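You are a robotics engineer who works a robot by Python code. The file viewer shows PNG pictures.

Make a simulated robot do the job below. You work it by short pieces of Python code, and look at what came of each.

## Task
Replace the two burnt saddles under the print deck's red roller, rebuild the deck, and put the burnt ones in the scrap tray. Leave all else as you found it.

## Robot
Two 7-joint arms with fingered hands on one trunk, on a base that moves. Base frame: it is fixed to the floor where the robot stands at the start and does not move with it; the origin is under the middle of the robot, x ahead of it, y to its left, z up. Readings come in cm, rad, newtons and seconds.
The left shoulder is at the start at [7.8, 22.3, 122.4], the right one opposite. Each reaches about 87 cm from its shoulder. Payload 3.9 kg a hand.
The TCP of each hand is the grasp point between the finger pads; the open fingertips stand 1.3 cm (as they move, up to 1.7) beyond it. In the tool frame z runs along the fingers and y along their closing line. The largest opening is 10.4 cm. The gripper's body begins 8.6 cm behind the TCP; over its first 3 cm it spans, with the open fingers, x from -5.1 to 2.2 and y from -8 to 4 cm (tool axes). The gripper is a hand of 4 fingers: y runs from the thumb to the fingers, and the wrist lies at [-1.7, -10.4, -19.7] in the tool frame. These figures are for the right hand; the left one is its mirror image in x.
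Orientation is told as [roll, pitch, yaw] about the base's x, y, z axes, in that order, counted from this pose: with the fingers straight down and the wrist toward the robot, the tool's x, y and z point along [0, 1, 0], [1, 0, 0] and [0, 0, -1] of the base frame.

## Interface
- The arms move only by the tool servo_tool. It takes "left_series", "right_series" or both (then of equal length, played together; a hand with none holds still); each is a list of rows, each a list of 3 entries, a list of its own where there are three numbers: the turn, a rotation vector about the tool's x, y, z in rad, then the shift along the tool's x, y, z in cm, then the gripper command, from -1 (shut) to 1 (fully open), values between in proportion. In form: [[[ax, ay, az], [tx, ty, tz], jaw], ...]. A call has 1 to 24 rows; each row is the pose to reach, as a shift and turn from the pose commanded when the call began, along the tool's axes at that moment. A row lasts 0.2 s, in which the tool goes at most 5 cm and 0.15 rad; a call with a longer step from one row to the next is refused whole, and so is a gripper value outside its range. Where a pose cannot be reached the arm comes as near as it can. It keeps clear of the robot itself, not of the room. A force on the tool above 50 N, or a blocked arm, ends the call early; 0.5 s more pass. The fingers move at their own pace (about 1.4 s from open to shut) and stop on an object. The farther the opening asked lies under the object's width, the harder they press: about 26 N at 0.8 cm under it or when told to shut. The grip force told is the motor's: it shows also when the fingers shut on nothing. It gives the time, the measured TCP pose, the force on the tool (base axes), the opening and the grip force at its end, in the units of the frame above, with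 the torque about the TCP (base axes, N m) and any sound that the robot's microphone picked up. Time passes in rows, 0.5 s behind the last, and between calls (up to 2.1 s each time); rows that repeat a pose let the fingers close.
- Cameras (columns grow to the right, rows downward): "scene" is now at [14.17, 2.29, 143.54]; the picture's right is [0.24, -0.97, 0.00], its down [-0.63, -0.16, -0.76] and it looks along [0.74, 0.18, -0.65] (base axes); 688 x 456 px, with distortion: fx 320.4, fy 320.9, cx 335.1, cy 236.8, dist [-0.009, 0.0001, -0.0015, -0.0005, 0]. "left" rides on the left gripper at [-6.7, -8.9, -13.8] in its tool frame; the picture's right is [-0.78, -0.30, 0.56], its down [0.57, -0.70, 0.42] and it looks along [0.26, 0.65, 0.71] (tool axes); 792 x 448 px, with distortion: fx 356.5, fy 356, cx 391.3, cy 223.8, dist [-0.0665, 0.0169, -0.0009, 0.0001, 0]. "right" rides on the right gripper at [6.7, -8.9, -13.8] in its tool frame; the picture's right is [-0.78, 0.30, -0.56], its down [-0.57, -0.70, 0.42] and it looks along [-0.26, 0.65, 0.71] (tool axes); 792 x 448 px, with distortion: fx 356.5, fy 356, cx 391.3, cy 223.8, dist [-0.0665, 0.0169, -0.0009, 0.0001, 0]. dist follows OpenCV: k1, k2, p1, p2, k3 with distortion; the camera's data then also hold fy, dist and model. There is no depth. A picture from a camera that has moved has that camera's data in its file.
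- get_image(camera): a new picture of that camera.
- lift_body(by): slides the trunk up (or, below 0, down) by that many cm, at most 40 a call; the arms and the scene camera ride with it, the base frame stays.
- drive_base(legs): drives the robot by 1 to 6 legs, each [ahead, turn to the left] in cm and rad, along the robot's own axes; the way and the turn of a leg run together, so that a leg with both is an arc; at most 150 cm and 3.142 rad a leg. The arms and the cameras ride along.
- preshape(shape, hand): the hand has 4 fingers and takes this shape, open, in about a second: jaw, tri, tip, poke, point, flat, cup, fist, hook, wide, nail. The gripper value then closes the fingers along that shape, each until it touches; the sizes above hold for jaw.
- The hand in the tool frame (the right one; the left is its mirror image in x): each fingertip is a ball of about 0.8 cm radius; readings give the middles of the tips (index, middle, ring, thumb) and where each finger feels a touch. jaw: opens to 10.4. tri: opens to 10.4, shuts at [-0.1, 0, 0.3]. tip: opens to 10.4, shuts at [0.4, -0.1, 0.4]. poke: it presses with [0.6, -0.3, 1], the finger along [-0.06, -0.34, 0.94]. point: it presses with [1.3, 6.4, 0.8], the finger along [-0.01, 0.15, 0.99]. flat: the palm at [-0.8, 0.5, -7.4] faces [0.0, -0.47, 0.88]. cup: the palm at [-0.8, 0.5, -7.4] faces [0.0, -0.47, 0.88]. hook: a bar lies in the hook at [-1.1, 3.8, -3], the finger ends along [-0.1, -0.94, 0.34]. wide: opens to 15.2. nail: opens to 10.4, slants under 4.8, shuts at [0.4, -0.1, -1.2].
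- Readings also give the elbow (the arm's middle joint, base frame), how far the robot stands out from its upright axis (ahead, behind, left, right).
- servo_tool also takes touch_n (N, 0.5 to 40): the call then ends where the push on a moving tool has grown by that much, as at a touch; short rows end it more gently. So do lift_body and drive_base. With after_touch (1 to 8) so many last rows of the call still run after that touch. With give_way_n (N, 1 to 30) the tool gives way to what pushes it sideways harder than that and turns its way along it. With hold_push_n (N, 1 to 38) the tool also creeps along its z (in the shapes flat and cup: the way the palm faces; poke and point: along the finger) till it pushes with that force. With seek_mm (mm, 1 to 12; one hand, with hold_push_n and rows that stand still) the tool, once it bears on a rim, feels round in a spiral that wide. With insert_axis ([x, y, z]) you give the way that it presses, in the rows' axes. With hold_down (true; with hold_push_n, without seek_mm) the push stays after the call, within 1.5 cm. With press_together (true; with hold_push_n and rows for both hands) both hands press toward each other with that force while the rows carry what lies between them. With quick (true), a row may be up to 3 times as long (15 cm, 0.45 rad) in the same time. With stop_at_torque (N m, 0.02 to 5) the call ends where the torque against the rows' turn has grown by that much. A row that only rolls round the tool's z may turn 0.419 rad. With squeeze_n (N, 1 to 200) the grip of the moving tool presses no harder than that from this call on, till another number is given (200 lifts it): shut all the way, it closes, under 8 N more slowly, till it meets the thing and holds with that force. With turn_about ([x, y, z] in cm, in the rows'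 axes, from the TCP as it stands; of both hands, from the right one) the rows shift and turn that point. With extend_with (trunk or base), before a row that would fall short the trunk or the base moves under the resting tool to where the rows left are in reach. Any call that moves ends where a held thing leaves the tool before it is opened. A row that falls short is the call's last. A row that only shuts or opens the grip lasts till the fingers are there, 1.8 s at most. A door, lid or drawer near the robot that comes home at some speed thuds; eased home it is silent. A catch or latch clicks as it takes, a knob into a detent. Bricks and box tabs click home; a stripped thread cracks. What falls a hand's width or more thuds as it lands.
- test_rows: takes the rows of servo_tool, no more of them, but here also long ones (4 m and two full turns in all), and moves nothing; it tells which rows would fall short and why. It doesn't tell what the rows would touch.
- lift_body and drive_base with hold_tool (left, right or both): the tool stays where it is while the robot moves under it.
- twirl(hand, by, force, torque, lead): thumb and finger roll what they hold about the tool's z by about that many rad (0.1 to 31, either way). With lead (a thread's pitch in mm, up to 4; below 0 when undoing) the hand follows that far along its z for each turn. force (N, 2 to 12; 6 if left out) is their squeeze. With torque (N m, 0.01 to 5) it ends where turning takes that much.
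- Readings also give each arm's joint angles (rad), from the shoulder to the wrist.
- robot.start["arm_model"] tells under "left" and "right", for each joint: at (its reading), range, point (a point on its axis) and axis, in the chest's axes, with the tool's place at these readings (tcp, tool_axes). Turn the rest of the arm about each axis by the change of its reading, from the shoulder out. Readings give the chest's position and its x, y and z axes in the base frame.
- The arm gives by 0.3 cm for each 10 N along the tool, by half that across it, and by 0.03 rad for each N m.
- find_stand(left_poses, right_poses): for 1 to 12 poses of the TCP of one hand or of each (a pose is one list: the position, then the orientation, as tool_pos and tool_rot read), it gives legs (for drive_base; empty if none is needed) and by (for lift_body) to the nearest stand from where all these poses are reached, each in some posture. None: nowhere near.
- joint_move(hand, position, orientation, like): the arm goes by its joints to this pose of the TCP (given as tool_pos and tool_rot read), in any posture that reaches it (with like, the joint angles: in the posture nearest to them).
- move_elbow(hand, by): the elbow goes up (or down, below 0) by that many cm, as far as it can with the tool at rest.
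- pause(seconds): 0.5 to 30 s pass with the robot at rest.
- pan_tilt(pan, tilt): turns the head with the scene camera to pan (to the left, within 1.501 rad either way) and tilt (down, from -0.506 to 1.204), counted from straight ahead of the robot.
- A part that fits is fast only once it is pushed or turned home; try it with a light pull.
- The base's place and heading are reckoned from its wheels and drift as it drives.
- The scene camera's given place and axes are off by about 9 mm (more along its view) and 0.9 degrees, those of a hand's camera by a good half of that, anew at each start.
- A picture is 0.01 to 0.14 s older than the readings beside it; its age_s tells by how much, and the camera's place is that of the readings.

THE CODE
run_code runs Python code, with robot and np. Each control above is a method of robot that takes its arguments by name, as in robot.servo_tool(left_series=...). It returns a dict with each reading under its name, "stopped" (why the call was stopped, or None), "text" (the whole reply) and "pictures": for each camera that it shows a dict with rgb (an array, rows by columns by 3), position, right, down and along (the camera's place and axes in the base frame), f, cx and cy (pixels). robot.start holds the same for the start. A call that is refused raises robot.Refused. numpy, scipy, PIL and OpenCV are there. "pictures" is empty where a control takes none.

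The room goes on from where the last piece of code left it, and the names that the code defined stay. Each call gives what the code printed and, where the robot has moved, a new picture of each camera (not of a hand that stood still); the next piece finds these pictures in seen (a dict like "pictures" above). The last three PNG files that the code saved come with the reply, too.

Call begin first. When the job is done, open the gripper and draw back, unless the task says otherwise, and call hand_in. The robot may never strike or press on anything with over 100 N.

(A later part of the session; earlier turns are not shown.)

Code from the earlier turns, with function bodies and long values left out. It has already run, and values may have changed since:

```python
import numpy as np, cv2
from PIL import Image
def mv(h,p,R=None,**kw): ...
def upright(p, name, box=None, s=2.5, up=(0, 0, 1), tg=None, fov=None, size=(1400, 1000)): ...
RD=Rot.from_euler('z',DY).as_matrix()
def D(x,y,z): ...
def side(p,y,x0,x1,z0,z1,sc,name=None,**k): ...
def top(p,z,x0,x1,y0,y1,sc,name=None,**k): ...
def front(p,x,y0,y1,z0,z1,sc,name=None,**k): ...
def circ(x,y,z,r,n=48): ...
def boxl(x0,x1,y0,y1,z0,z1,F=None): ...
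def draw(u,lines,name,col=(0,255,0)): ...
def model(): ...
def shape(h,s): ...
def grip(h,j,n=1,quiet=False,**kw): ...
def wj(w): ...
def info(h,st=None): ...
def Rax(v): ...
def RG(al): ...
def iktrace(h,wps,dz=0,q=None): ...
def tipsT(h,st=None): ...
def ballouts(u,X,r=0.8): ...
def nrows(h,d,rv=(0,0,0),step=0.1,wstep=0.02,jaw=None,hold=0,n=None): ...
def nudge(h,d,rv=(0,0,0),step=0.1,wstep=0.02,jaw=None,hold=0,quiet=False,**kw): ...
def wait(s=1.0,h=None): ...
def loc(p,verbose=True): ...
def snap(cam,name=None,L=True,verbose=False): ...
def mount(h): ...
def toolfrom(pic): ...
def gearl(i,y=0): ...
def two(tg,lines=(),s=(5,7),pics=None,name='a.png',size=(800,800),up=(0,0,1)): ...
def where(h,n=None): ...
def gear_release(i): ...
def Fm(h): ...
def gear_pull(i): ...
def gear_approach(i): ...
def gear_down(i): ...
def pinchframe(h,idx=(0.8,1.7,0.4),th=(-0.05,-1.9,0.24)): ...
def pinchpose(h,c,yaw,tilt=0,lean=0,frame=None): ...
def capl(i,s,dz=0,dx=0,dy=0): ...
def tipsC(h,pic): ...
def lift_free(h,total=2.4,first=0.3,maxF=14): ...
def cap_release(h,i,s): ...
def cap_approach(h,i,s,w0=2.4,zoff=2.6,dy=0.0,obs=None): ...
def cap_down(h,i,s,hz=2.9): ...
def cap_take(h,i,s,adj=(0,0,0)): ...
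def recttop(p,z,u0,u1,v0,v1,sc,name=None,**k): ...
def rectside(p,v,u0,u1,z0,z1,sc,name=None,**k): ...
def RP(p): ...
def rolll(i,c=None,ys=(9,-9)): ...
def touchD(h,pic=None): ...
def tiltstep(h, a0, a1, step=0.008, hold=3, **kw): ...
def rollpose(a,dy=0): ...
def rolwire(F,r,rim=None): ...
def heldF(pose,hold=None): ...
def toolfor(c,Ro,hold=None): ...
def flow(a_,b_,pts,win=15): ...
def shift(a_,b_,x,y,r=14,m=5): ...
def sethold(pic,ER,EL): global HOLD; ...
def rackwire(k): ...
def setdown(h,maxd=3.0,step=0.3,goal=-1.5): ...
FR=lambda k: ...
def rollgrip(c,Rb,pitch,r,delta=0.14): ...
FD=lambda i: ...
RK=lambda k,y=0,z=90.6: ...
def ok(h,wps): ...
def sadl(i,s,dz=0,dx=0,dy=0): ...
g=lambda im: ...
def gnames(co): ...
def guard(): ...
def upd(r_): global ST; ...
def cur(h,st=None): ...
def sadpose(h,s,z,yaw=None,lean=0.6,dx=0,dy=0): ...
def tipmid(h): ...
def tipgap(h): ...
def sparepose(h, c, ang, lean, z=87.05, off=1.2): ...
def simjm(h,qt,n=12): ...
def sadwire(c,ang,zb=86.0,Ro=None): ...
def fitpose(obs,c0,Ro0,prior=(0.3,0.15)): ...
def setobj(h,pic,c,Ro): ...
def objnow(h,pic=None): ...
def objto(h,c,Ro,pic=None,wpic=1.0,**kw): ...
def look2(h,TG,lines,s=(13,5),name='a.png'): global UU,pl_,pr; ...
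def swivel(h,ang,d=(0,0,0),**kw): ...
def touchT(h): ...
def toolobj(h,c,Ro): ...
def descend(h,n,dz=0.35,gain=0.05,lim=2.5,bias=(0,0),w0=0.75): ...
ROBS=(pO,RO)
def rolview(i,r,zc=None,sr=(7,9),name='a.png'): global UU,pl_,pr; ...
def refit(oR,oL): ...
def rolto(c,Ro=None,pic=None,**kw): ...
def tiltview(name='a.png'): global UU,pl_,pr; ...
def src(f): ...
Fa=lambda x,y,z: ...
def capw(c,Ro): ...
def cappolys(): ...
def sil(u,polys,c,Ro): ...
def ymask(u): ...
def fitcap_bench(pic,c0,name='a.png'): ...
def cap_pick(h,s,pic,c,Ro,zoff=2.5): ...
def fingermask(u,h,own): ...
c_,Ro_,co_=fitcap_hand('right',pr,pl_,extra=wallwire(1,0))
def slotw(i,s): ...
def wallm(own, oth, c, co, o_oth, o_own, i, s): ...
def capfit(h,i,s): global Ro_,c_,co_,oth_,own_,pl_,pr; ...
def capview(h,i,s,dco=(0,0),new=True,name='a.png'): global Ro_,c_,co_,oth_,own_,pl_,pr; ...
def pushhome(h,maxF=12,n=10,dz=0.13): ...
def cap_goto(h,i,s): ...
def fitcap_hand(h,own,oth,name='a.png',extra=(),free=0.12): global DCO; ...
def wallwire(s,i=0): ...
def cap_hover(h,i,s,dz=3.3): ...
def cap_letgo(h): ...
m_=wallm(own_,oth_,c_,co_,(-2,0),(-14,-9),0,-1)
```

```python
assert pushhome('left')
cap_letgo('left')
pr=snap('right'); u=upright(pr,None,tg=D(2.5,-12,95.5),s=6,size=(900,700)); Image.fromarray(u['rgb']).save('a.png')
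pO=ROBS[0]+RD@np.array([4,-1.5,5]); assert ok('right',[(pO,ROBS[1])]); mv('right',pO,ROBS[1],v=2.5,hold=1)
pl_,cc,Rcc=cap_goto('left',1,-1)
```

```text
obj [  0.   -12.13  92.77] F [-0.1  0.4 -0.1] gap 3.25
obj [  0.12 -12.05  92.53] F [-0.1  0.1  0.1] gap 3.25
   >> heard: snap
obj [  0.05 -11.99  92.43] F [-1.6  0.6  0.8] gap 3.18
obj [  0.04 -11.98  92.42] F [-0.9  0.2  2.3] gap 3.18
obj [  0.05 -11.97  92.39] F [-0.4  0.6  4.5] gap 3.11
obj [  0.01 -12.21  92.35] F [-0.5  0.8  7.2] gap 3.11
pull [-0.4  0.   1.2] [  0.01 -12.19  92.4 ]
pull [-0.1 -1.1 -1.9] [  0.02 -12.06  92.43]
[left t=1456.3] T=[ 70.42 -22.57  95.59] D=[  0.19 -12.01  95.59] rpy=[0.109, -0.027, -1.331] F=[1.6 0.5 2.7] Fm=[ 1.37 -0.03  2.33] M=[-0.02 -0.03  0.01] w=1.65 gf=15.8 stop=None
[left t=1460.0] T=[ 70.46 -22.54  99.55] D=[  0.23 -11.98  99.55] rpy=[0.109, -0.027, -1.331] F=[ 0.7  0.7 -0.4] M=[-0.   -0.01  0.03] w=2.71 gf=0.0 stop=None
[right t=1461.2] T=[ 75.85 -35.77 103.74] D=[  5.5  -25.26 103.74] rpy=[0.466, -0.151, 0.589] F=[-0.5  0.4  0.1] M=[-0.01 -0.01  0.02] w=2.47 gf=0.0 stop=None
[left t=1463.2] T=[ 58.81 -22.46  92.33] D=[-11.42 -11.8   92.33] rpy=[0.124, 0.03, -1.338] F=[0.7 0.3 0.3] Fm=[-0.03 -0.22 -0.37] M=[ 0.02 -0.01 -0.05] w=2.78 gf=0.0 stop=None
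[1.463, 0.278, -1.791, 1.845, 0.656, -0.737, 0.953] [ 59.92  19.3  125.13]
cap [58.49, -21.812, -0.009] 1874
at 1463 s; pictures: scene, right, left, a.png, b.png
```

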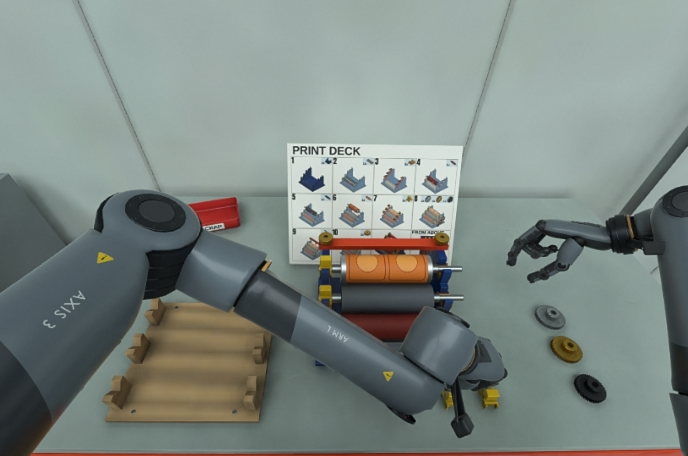

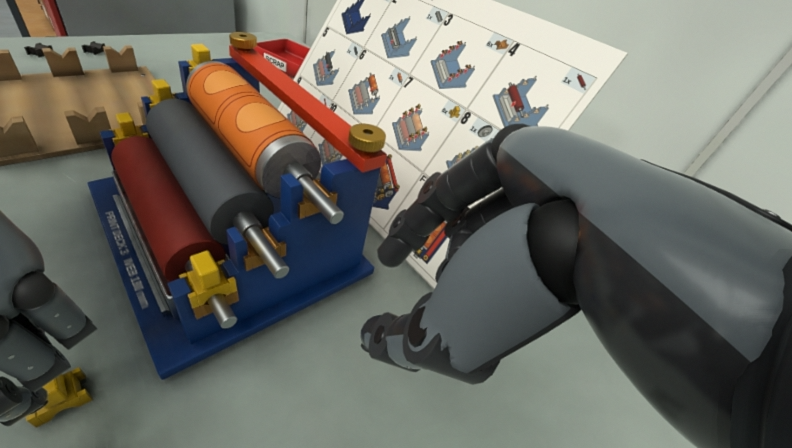

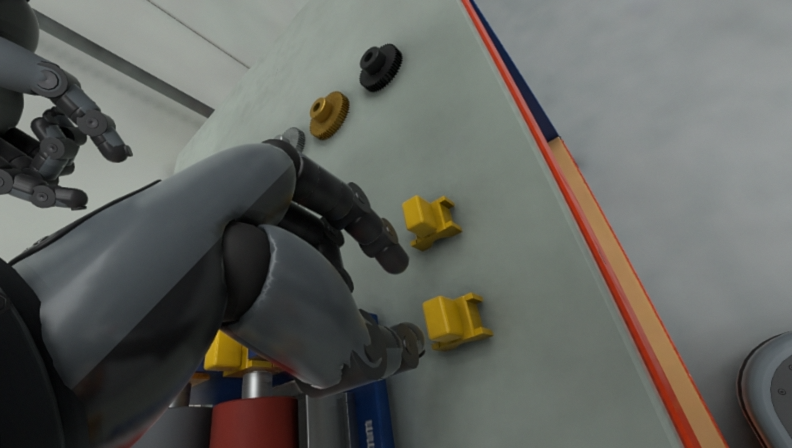

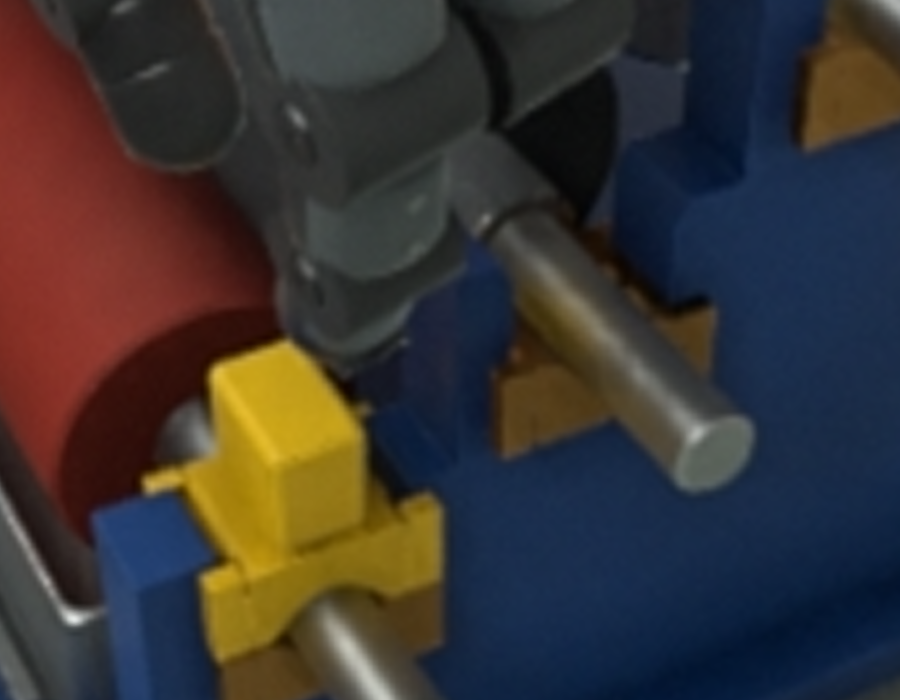

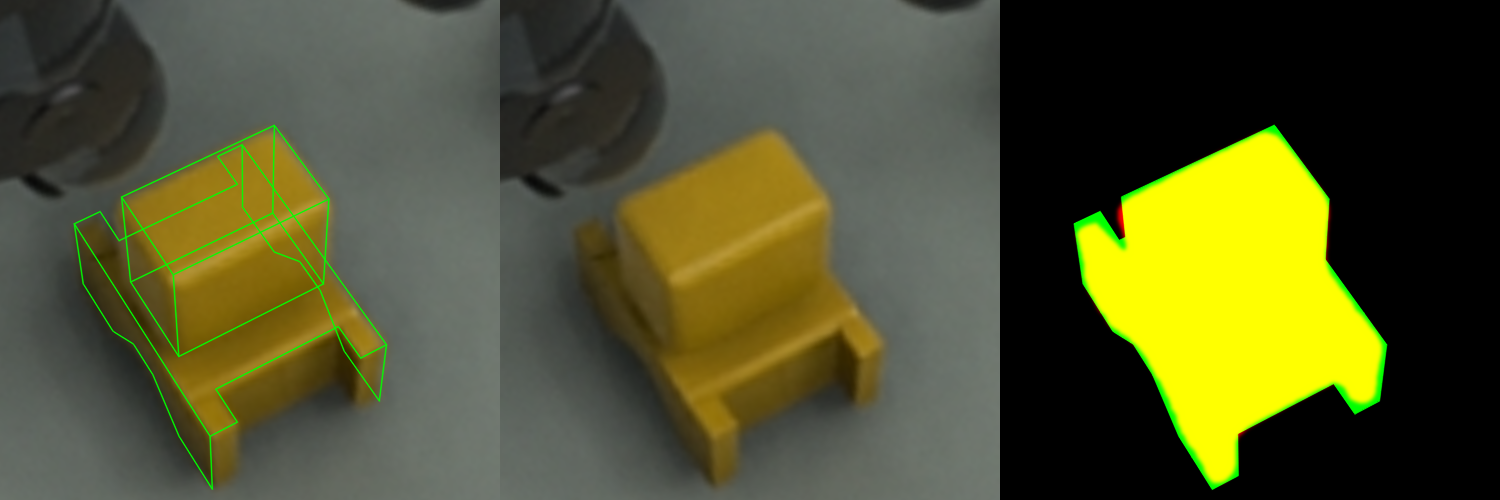

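```python
pl_=cap_pick('left',-1,pl_,cc,Rcc); assert tipgap('left')>2.9
cap_hover('left',1,-1)
```

```text
e [-0.01  0.54 -3.67] [-0.   -0.01 -0.02]
tips [ 58.54 -23.83  88.57] [ 58.45 -19.53  88.81] err [-0.01 -0.13 -0.19] None
[left t=1471.4] T=[ 59.06 -21.89  88.94] D=[-11.17 -11.24  88.94] rpy=[0.132, 0.02, -1.354] F=[ 0.5 -0.1  0. ] Fm=[-0.16  0.21  0.04] M=[ 0.01 -0.   -0.03] w=1.67 gf=15.8 stop=None
   tips [[-0.83, 1.41, 0.42], [1.11, -0.13, -5.82], [3.01, -0.46, -6.31], [0.14, -1.7, 0.26]]
gap 3.2616866802315636 [[-0.69, 1.09, 0.37], None, None, [-0.01, -1.12, 0.26]]
[left t=1474.1] T=[ 58.92 -21.82  91.84] D=[-11.3  -11.17  91.84] rpy=[0.132, 0.02, -1.354] F=[0.1 0.9 0.2] Fm=[-0.32  0.2  -0.24] M=[0.   0.01 0.04] w=1.64 gf=16.2 stop=None
gap 3.227506777684595
[left t=1486.2] T=[ 75.3  -22.68 101.96] D=[  5.07 -12.17 101.96] rpy=[0.13, 0.027, -1.341] F=[-0.1 -0.4  0.6] Fm=[ 0.32 -0.35 -0.11] M=[-0.04  0.02 -0.02] w=1.52 gf=16.1 stop=None
3.282757986815354 [1.679, 0.309, -1.66, 1.489, 1.407, -0.609, 0.281] [ 59.85  18.27 132.22]
fit [0.037, -0.163, -0.054, 0.066, -0.017, 0.003, -0.048, -0.089] 137.9 | cap [  4.5  -12.14  99.02] [0.07, -0.017, -0.001] None True
at 1486 s; pictures: scene, left, a.png, m.png
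```

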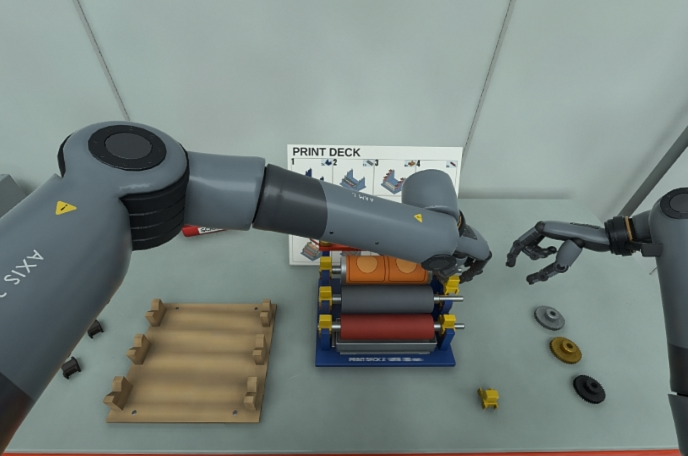

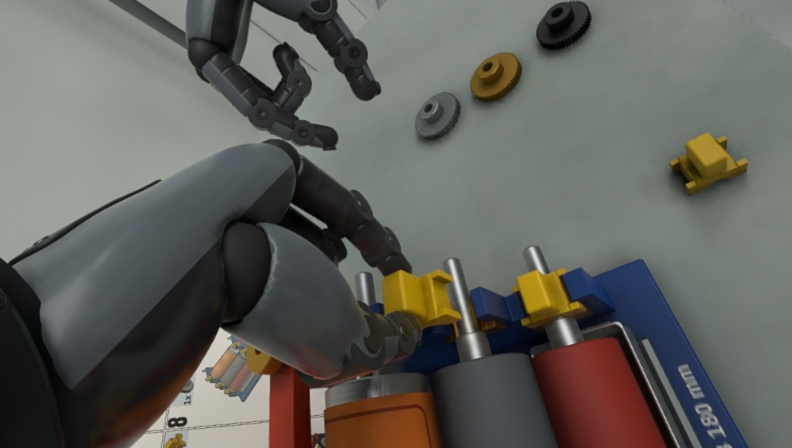

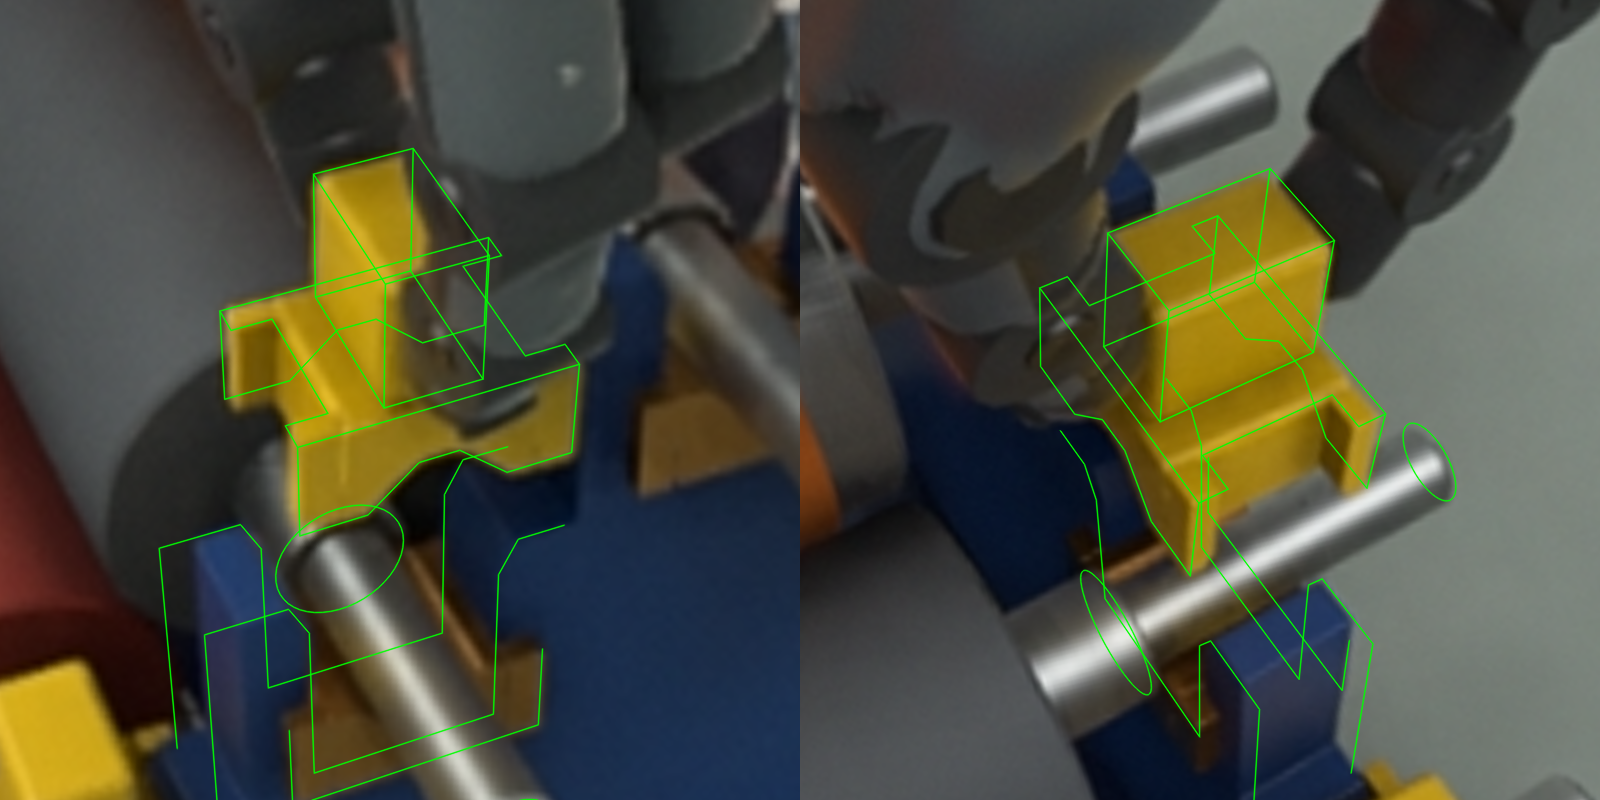

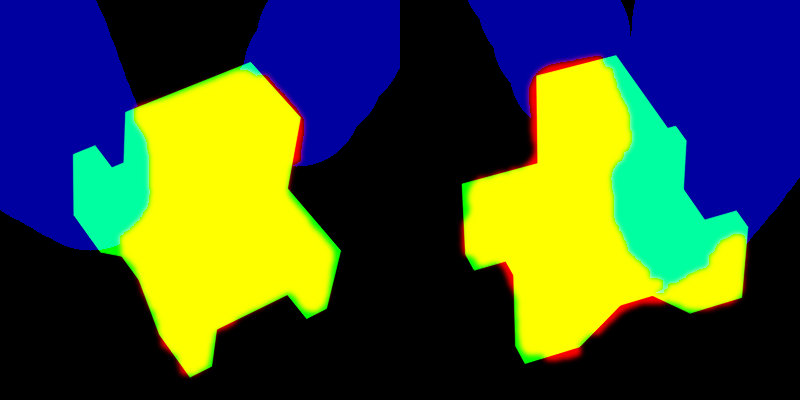

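```python
m_=wallm(own_,oth_,c_,co_,(-3,-2),(-2,3),1,-1)
objto('left',D(4.27,-12.05,95.8+2.1)+m_,RD,own_,step=0.12,wstep=0.012,hold=3,touch_n=3)
capview('left',1,-1,DCO)
```

```text
m [ 0.02  0.01 -0.09] res [ 0.   -0.01  0.01  0.01]
[left t=1489.1] T=[ 75.04 -22.47 100.73] D=[  4.81 -11.95 100.73] rpy=[0.1, -0.032, -1.335] F=[-0.1 -0.5  0.2] Fm=[ 0.16 -0.18 -0.27] M=[ 0.05 -0.01 -0.03] w=1.59 gf=15.7 stop=None
cap [  4.24 -12.14  97.72] [0.006, -0.001, 0.004] None True gap 3.31
at 1489 s; pictures: scene, left, a.png, b.png
```

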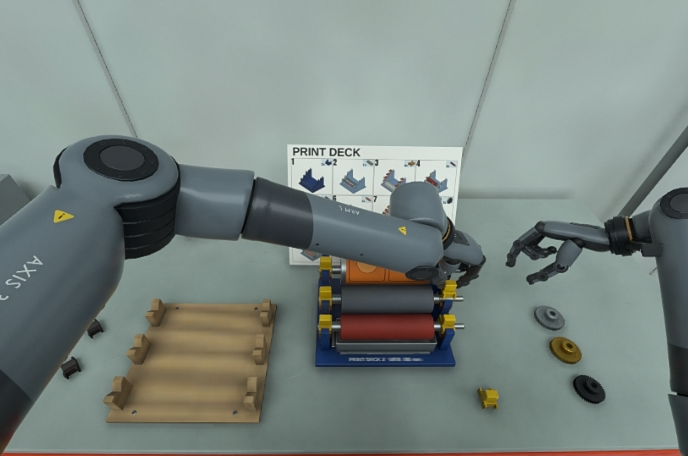

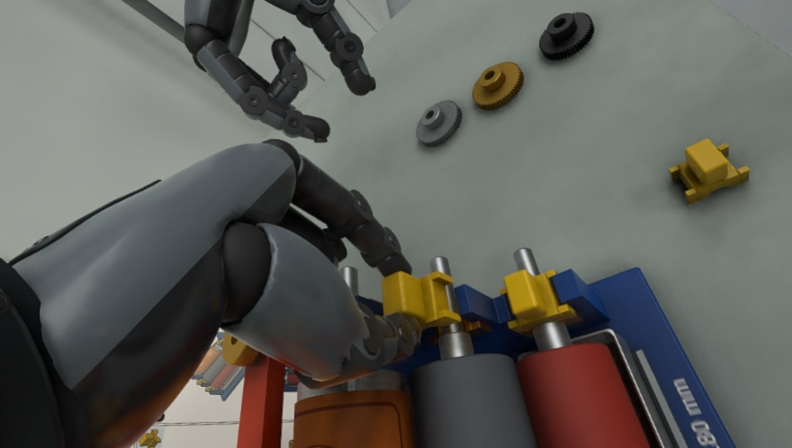

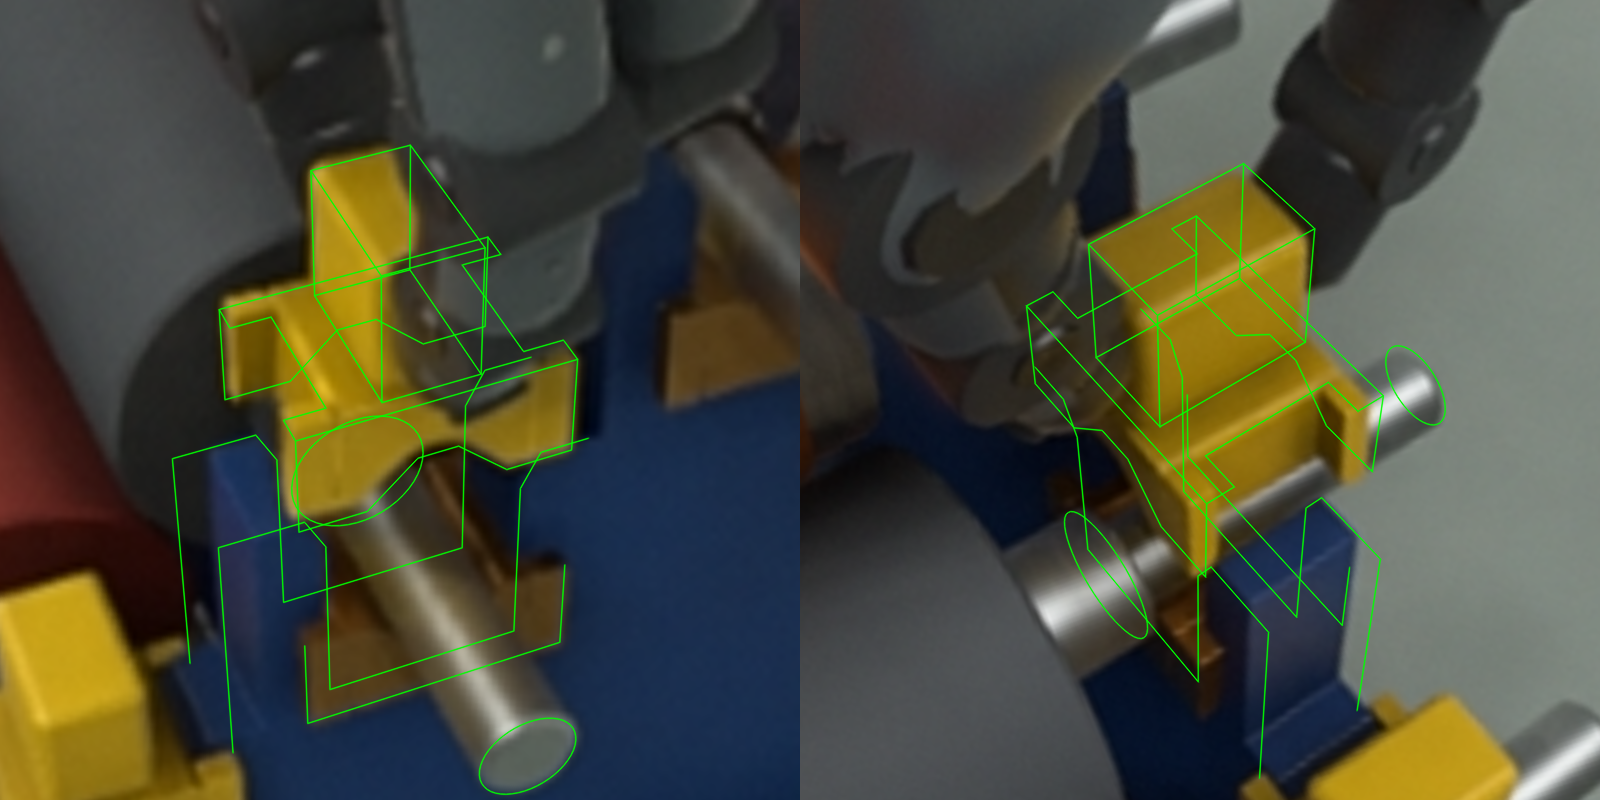

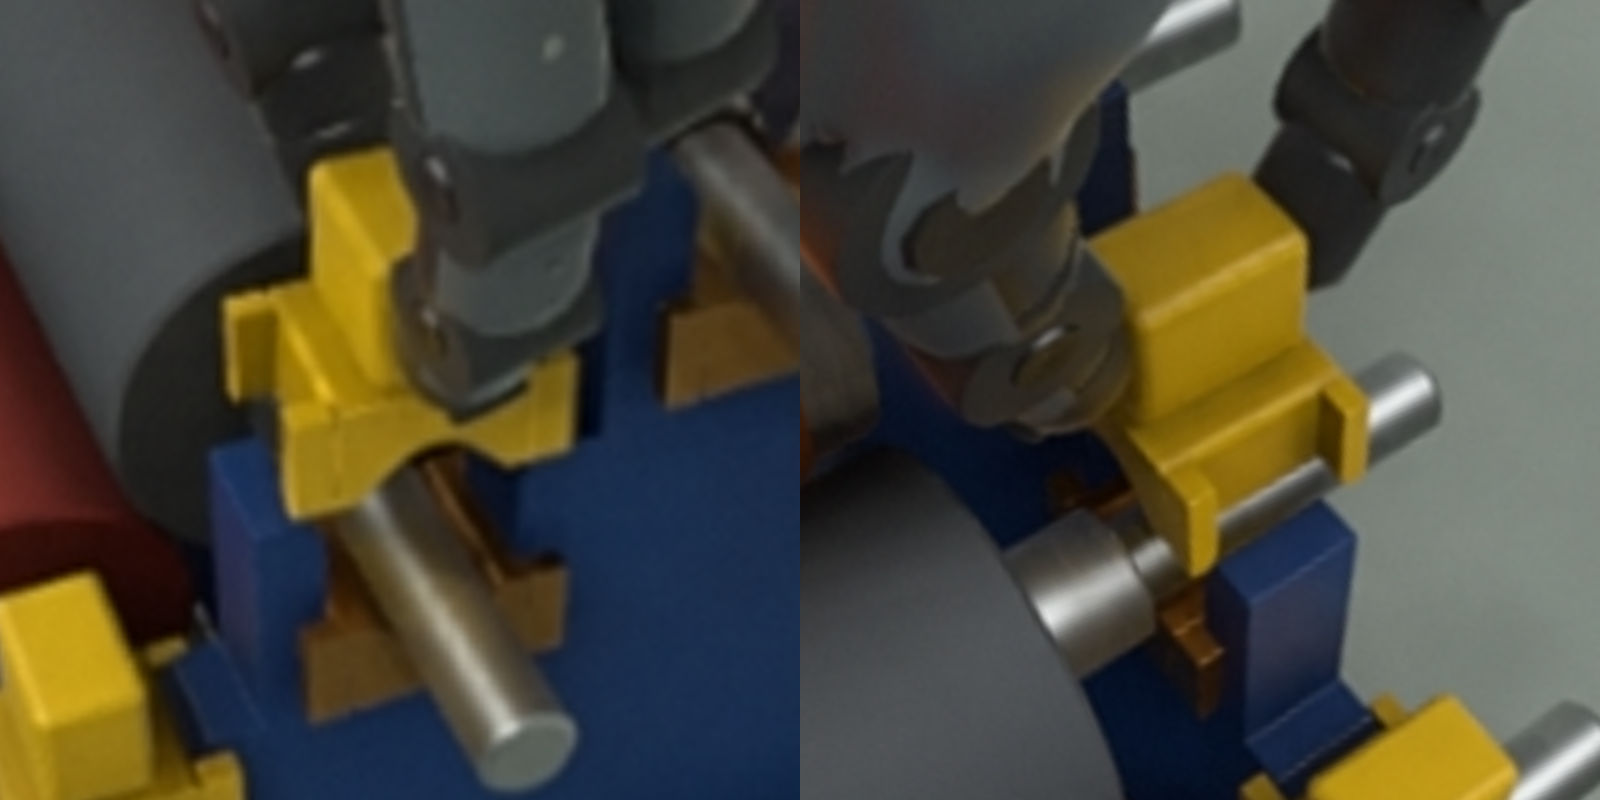

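```python
r=descend('left',5,dz=0.32,w0=0.3,bias=(0.03,-0.02))
capview('left',1,-1,DCO)
```

```text
obj [  4.39 -12.01  97.58] F [-0.07  0.04 -0.03] gap 3.31 
obj [  4.34 -12.07  97.18] F [-0.12 -0.44  0.47] gap 3.31 
obj [  4.29 -12.05  96.89] F [0.02 0.61 0.09] gap 3.31 
obj [  4.36 -11.99  96.58] F [-0.23  0.06 -0.33] gap 3.31 
obj [  4.27 -12.04  96.42] F [ 0.1  -0.49 -0.18] gap 3.31 
cap [  4.22 -12.02  96.41] [0.005, -0.001, 0.006] None True gap 3.31
at 1498 s; pictures: scene, left, a.png, b.png
```

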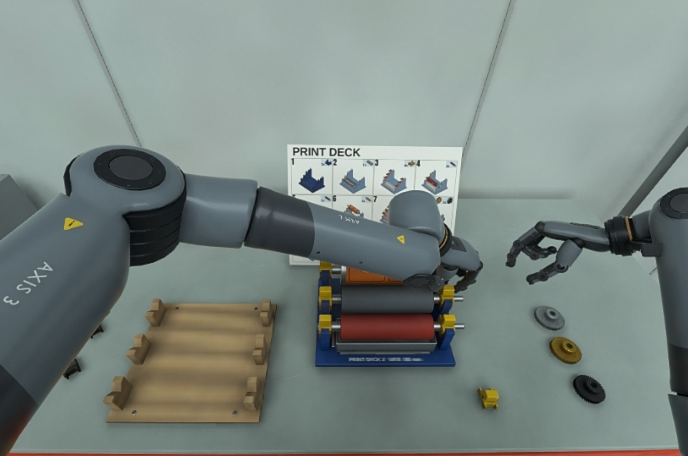

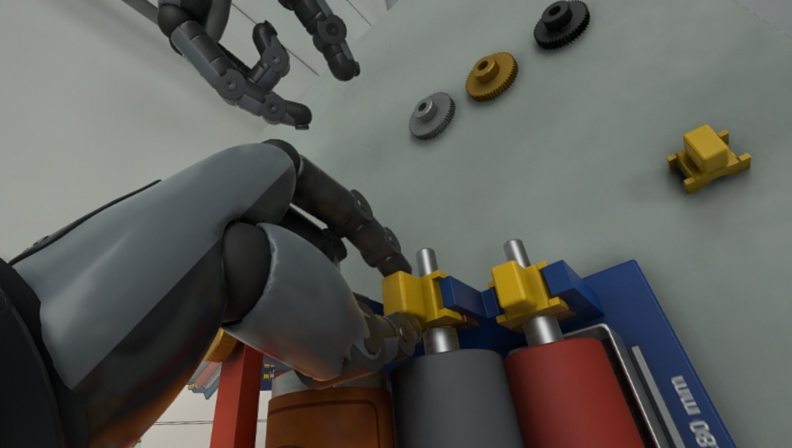

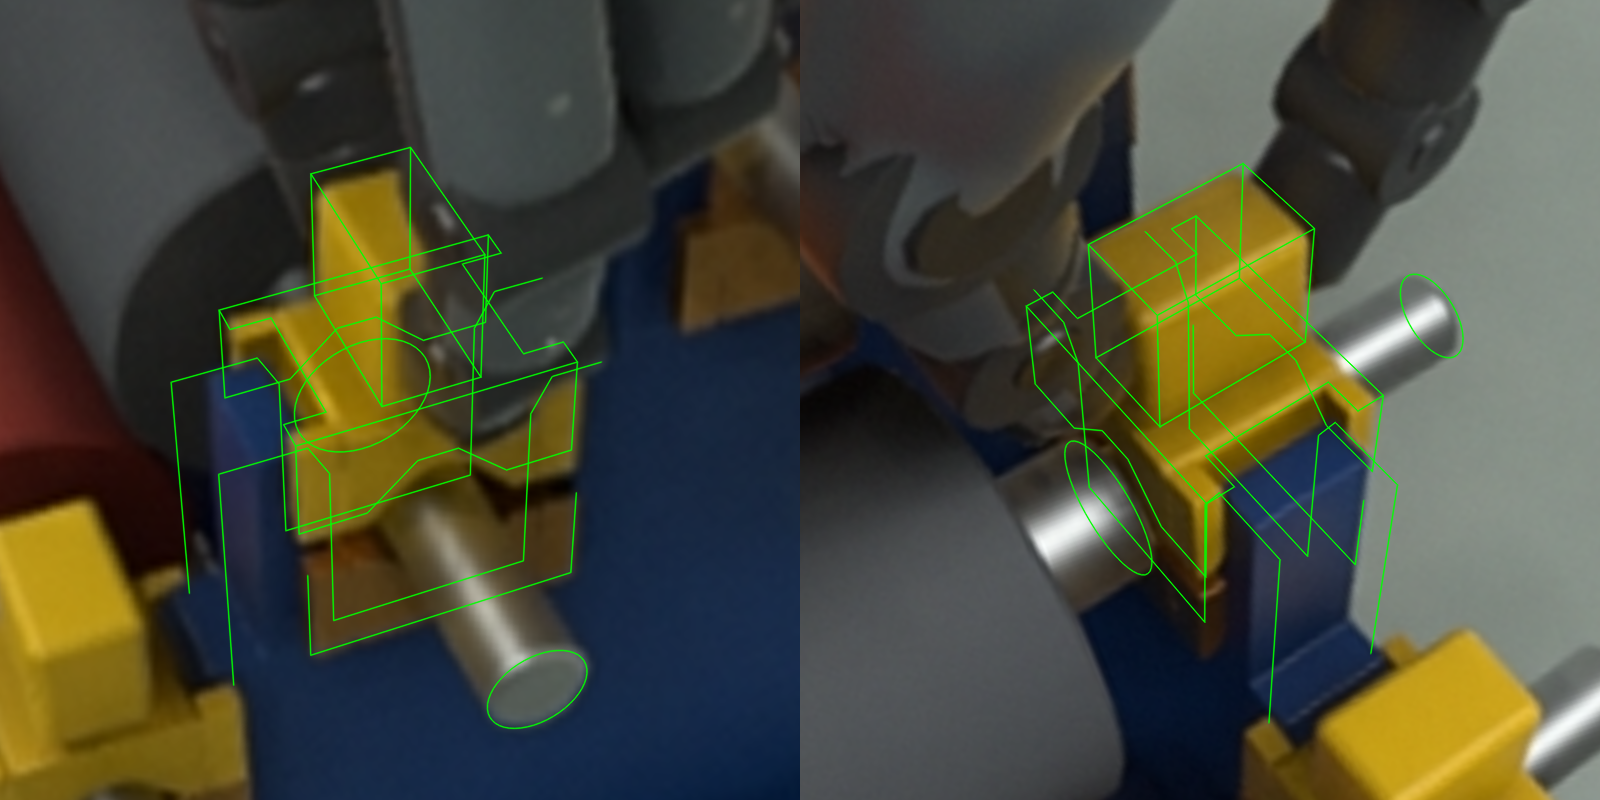

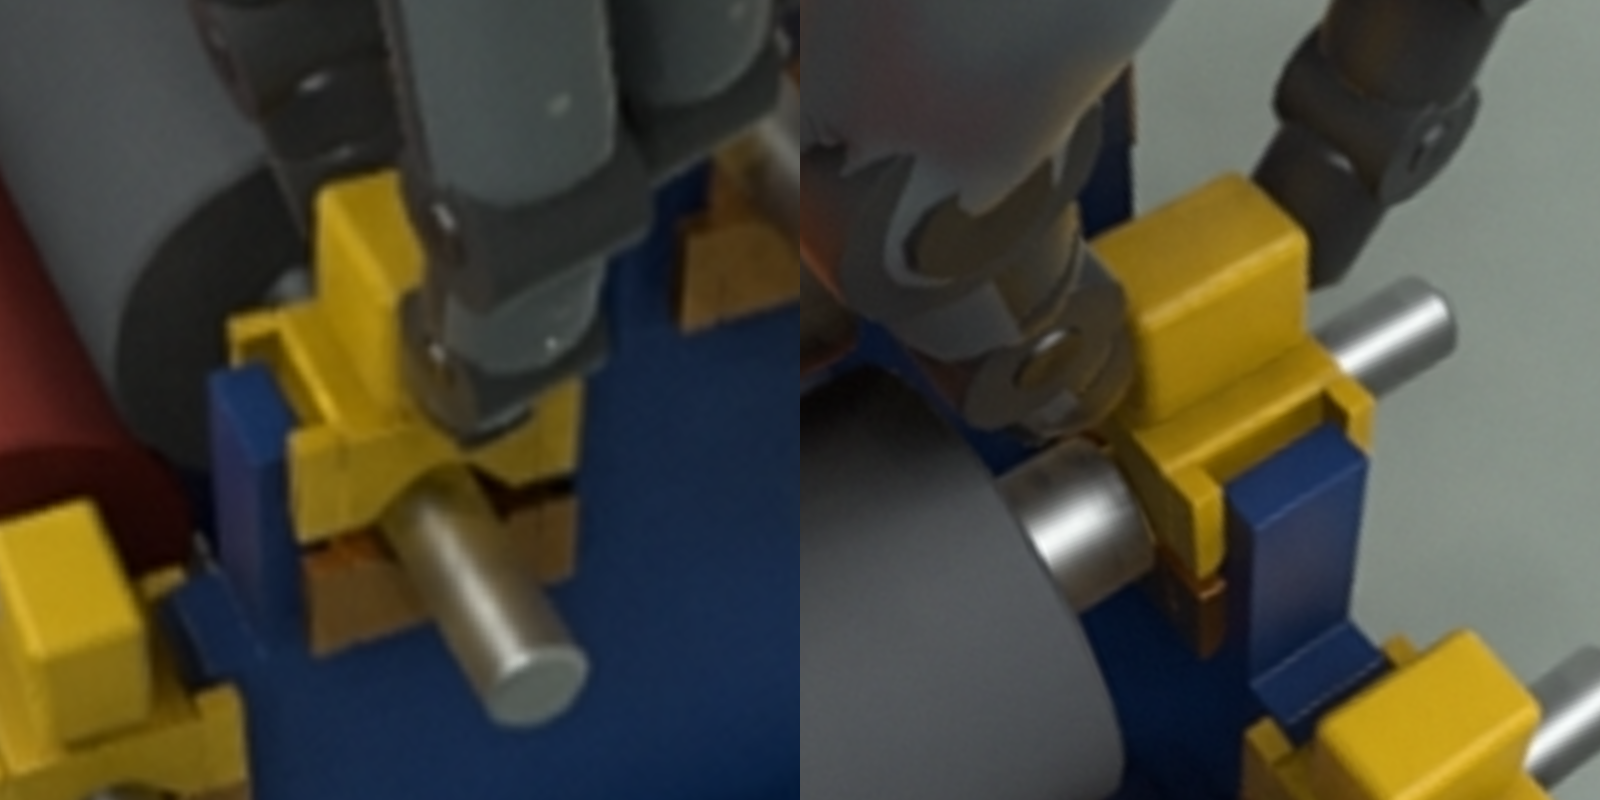

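```python
assert pushhome('left')
cap_letgo('left')
pr=snap('right'); u=upright(pr,None,tg=D(2.5,-12,95.5),s=6,size=(900,700)); Image.fromarray(u['rgb']).save('a.png')
pO=ROBS[0]+RD@np.array([8,-1.5,7.5]); assert ok('right',[(pO,ROBS[1])]); mv('right',pO,ROBS[1],v=2.5,hold=1)
pl_,cc,Rcc=cap_goto('left',2,-1)
```

```text
obj [  4.3  -11.98  96.23] F [-0.2 -0.1  0. ] gap 3.31
obj [  4.16 -11.89  96.13] F [ 0.3 -1.3  0.4] gap 3.31
obj [  4.33 -11.88  95.88] F [ 0.  -0.6  0.1] gap 3.31
   >> heard: snap
obj [  4.28 -11.92  95.86] F [ 0.1 -1.1  2.6] gap 3.31
obj [  4.27 -11.93  95.85] F [-0.2  0.1  4. ] gap 3.31
obj [  4.27 -11.94  95.83] F [-0.2  0.8  6.1] gap 3.31
obj [  4.28 -11.95  95.82] F [-0.1  0.6  7.5] gap 3.31
pull [-0.2 -0.5  0.5] [  4.27 -11.93  95.87]
pull [-0.5  0.2 -1.4] [  4.29 -11.94  95.9 ]
pull [-1.  -1.2 -4. ] [  4.24 -11.97  95.89]
[left t=1513.0] T=[ 74.99 -22.46  98.75] D=[  4.76 -11.94  98.75] rpy=[0.103, -0.033, -1.334] F=[-1.4 -1.3  1.8] Fm=[-1.86 -1.3   1.52] M=[ 0.   -0.03 -0.01] w=1.58 gf=16.4 stop=None
[left t=1517.0] T=[ 75.04 -22.39 102.76] D=[  4.81 -11.87 102.76] rpy=[0.103, -0.033, -1.334] F=[0.3 0.4 0.2] M=[-0.05  0.    0.  ] w=2.42 gf=0.0 stop=None
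[right t=1517.9] T=[ 79.88 -35.79 106.09] D=[  9.54 -25.31 106.09] rpy=[0.465, -0.15, 0.59] F=[-0.1  0.7  0. ] M=[-0.02  0.01 -0.02] w=2.47 gf=0.1 stop=None
[left t=1520.5] T=[ 58.92 -28.86  92.96] D=[-11.37 -18.2   92.96] rpy=[0.128, 0.028, -1.337] F=[ 1.1 -1.   0.2] Fm=[ 0.32 -0.33  0.09] M=[-0.   -0.01  0.  ] w=2.5 gf=0.0 stop=None
[1.501, 0.068, -1.768, 1.616, 0.761, -0.717, 0.92] [ 58.55  13.27 125.56]
cap [58.668, -28.89, -0.015] 1665
at 1521 s; pictures: scene, right, left, a.png, b.png
```

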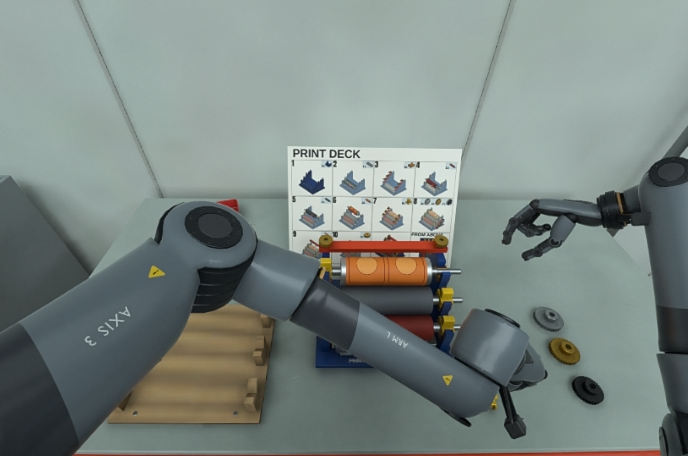

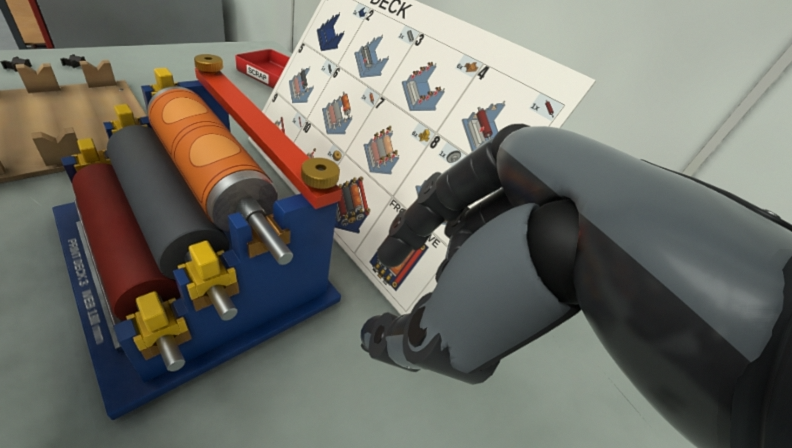

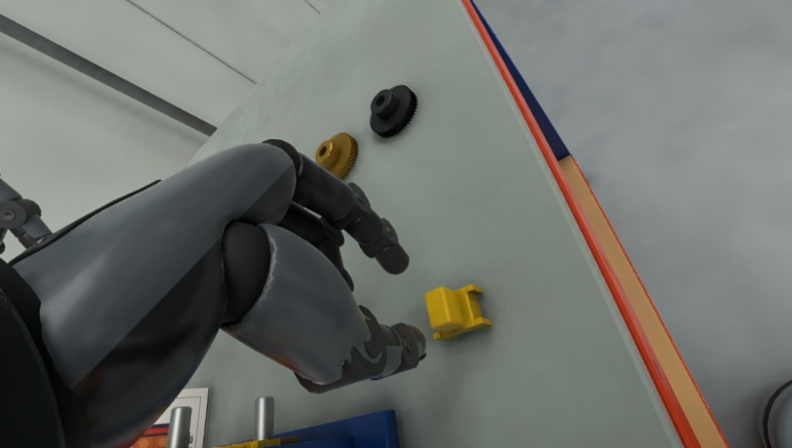

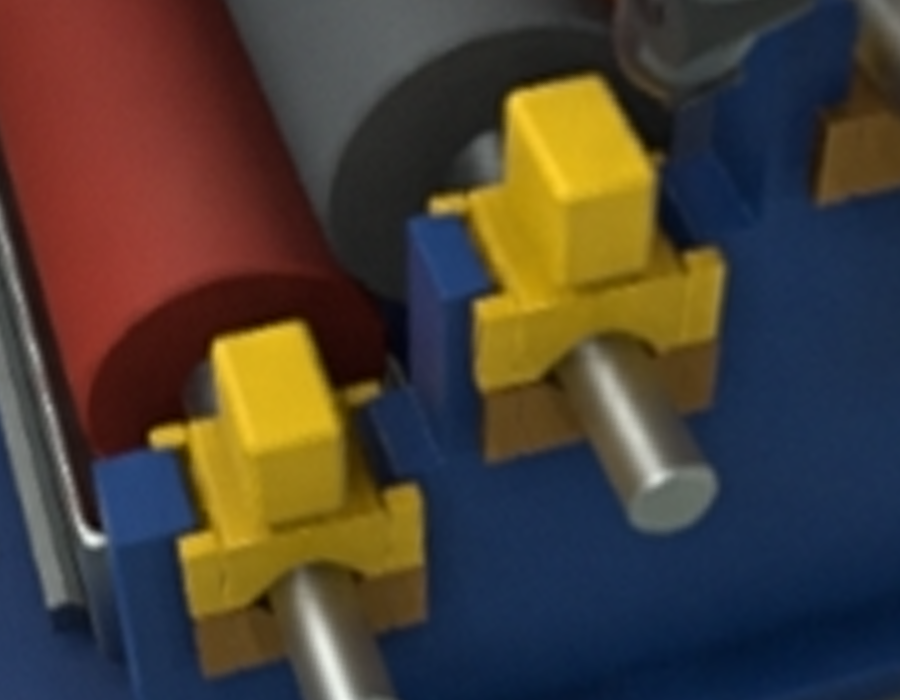

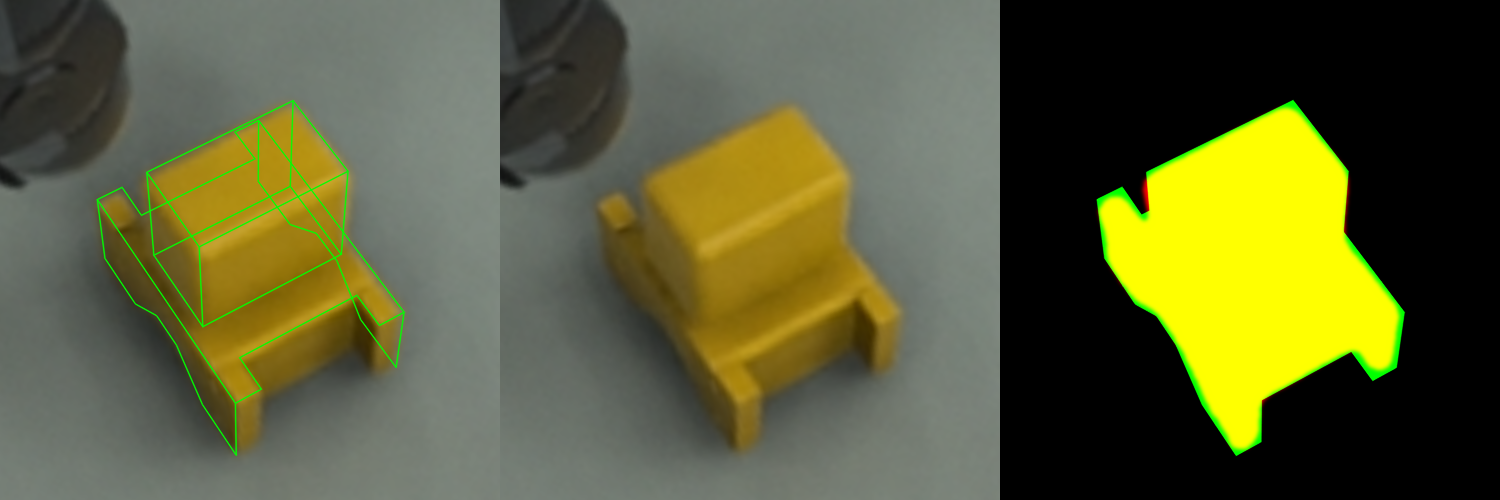

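```python
pl_=cap_pick('left',-1,pl_,cc,Rcc); assert tipgap('left')>2.9
cap_hover('left',2,-1)
```

```text
e [ 0.04 -0.13 -4.15] [-0.   -0.   -0.02]
tips [ 58.83 -31.42  87.81] [ 58.74 -27.03  88.21] err [-0.12  0.33  0.49] None
[left t=1529.8] T=[ 58.96 -28.76  88.82] D=[-11.33 -18.11  88.82] rpy=[0.132, 0.022, -1.364] F=[-0.2  0.5  0.5] Fm=[-0.01 -0.1  -0.06] M=[ 0.03 -0.02  0.02] w=1.57 gf=15.7 stop=None
   tips [[-0.85, 1.47, 0.45], [1.11, -0.19, -5.71], [2.92, -0.49, -6.48], [0.23, -1.63, 0.15]]
gap 3.2964223030431032 [[-0.72, 0.92, 0.34], None, None, [0.01, -1.16, 0.25]]
[left t=1532.5] T=[ 58.99 -28.91  91.96] D=[-11.3  -18.25  91.96] rpy=[0.132, 0.022, -1.364] F=[0.6 0.2 0.6] Fm=[0.02 0.08 0.11] M=[0.01 0.03 0.02] w=1.64 gf=16.1 stop=None
gap 3.2448574699052655
[left t=1548.1] T=[ 79.54 -22.59 105.46] D=[  9.31 -12.11 105.46] rpy=[0.13, 0.02, -1.338] F=[ 0.8 -0.   0.3] Fm=[ 0.24  0.38 -0.12] M=[0.02 0.04 0.01] w=1.55 gf=16.0 stop=None
3.2481533215043896 [1.62, 0.281, -1.508, 1.325, 1.51, -0.728, 0.045] [ 59.82  17.87 131.6 ]
fit [0.014, 0.035, -0.114, 0.054, -0.01, -0.061, -0.129, -0.148] 117.6 | cap [  8.95 -11.87 102.42] [0.053, -0.01, -0.059] True True
at 1548 s; pictures: scene, left, a.png, m.png
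```

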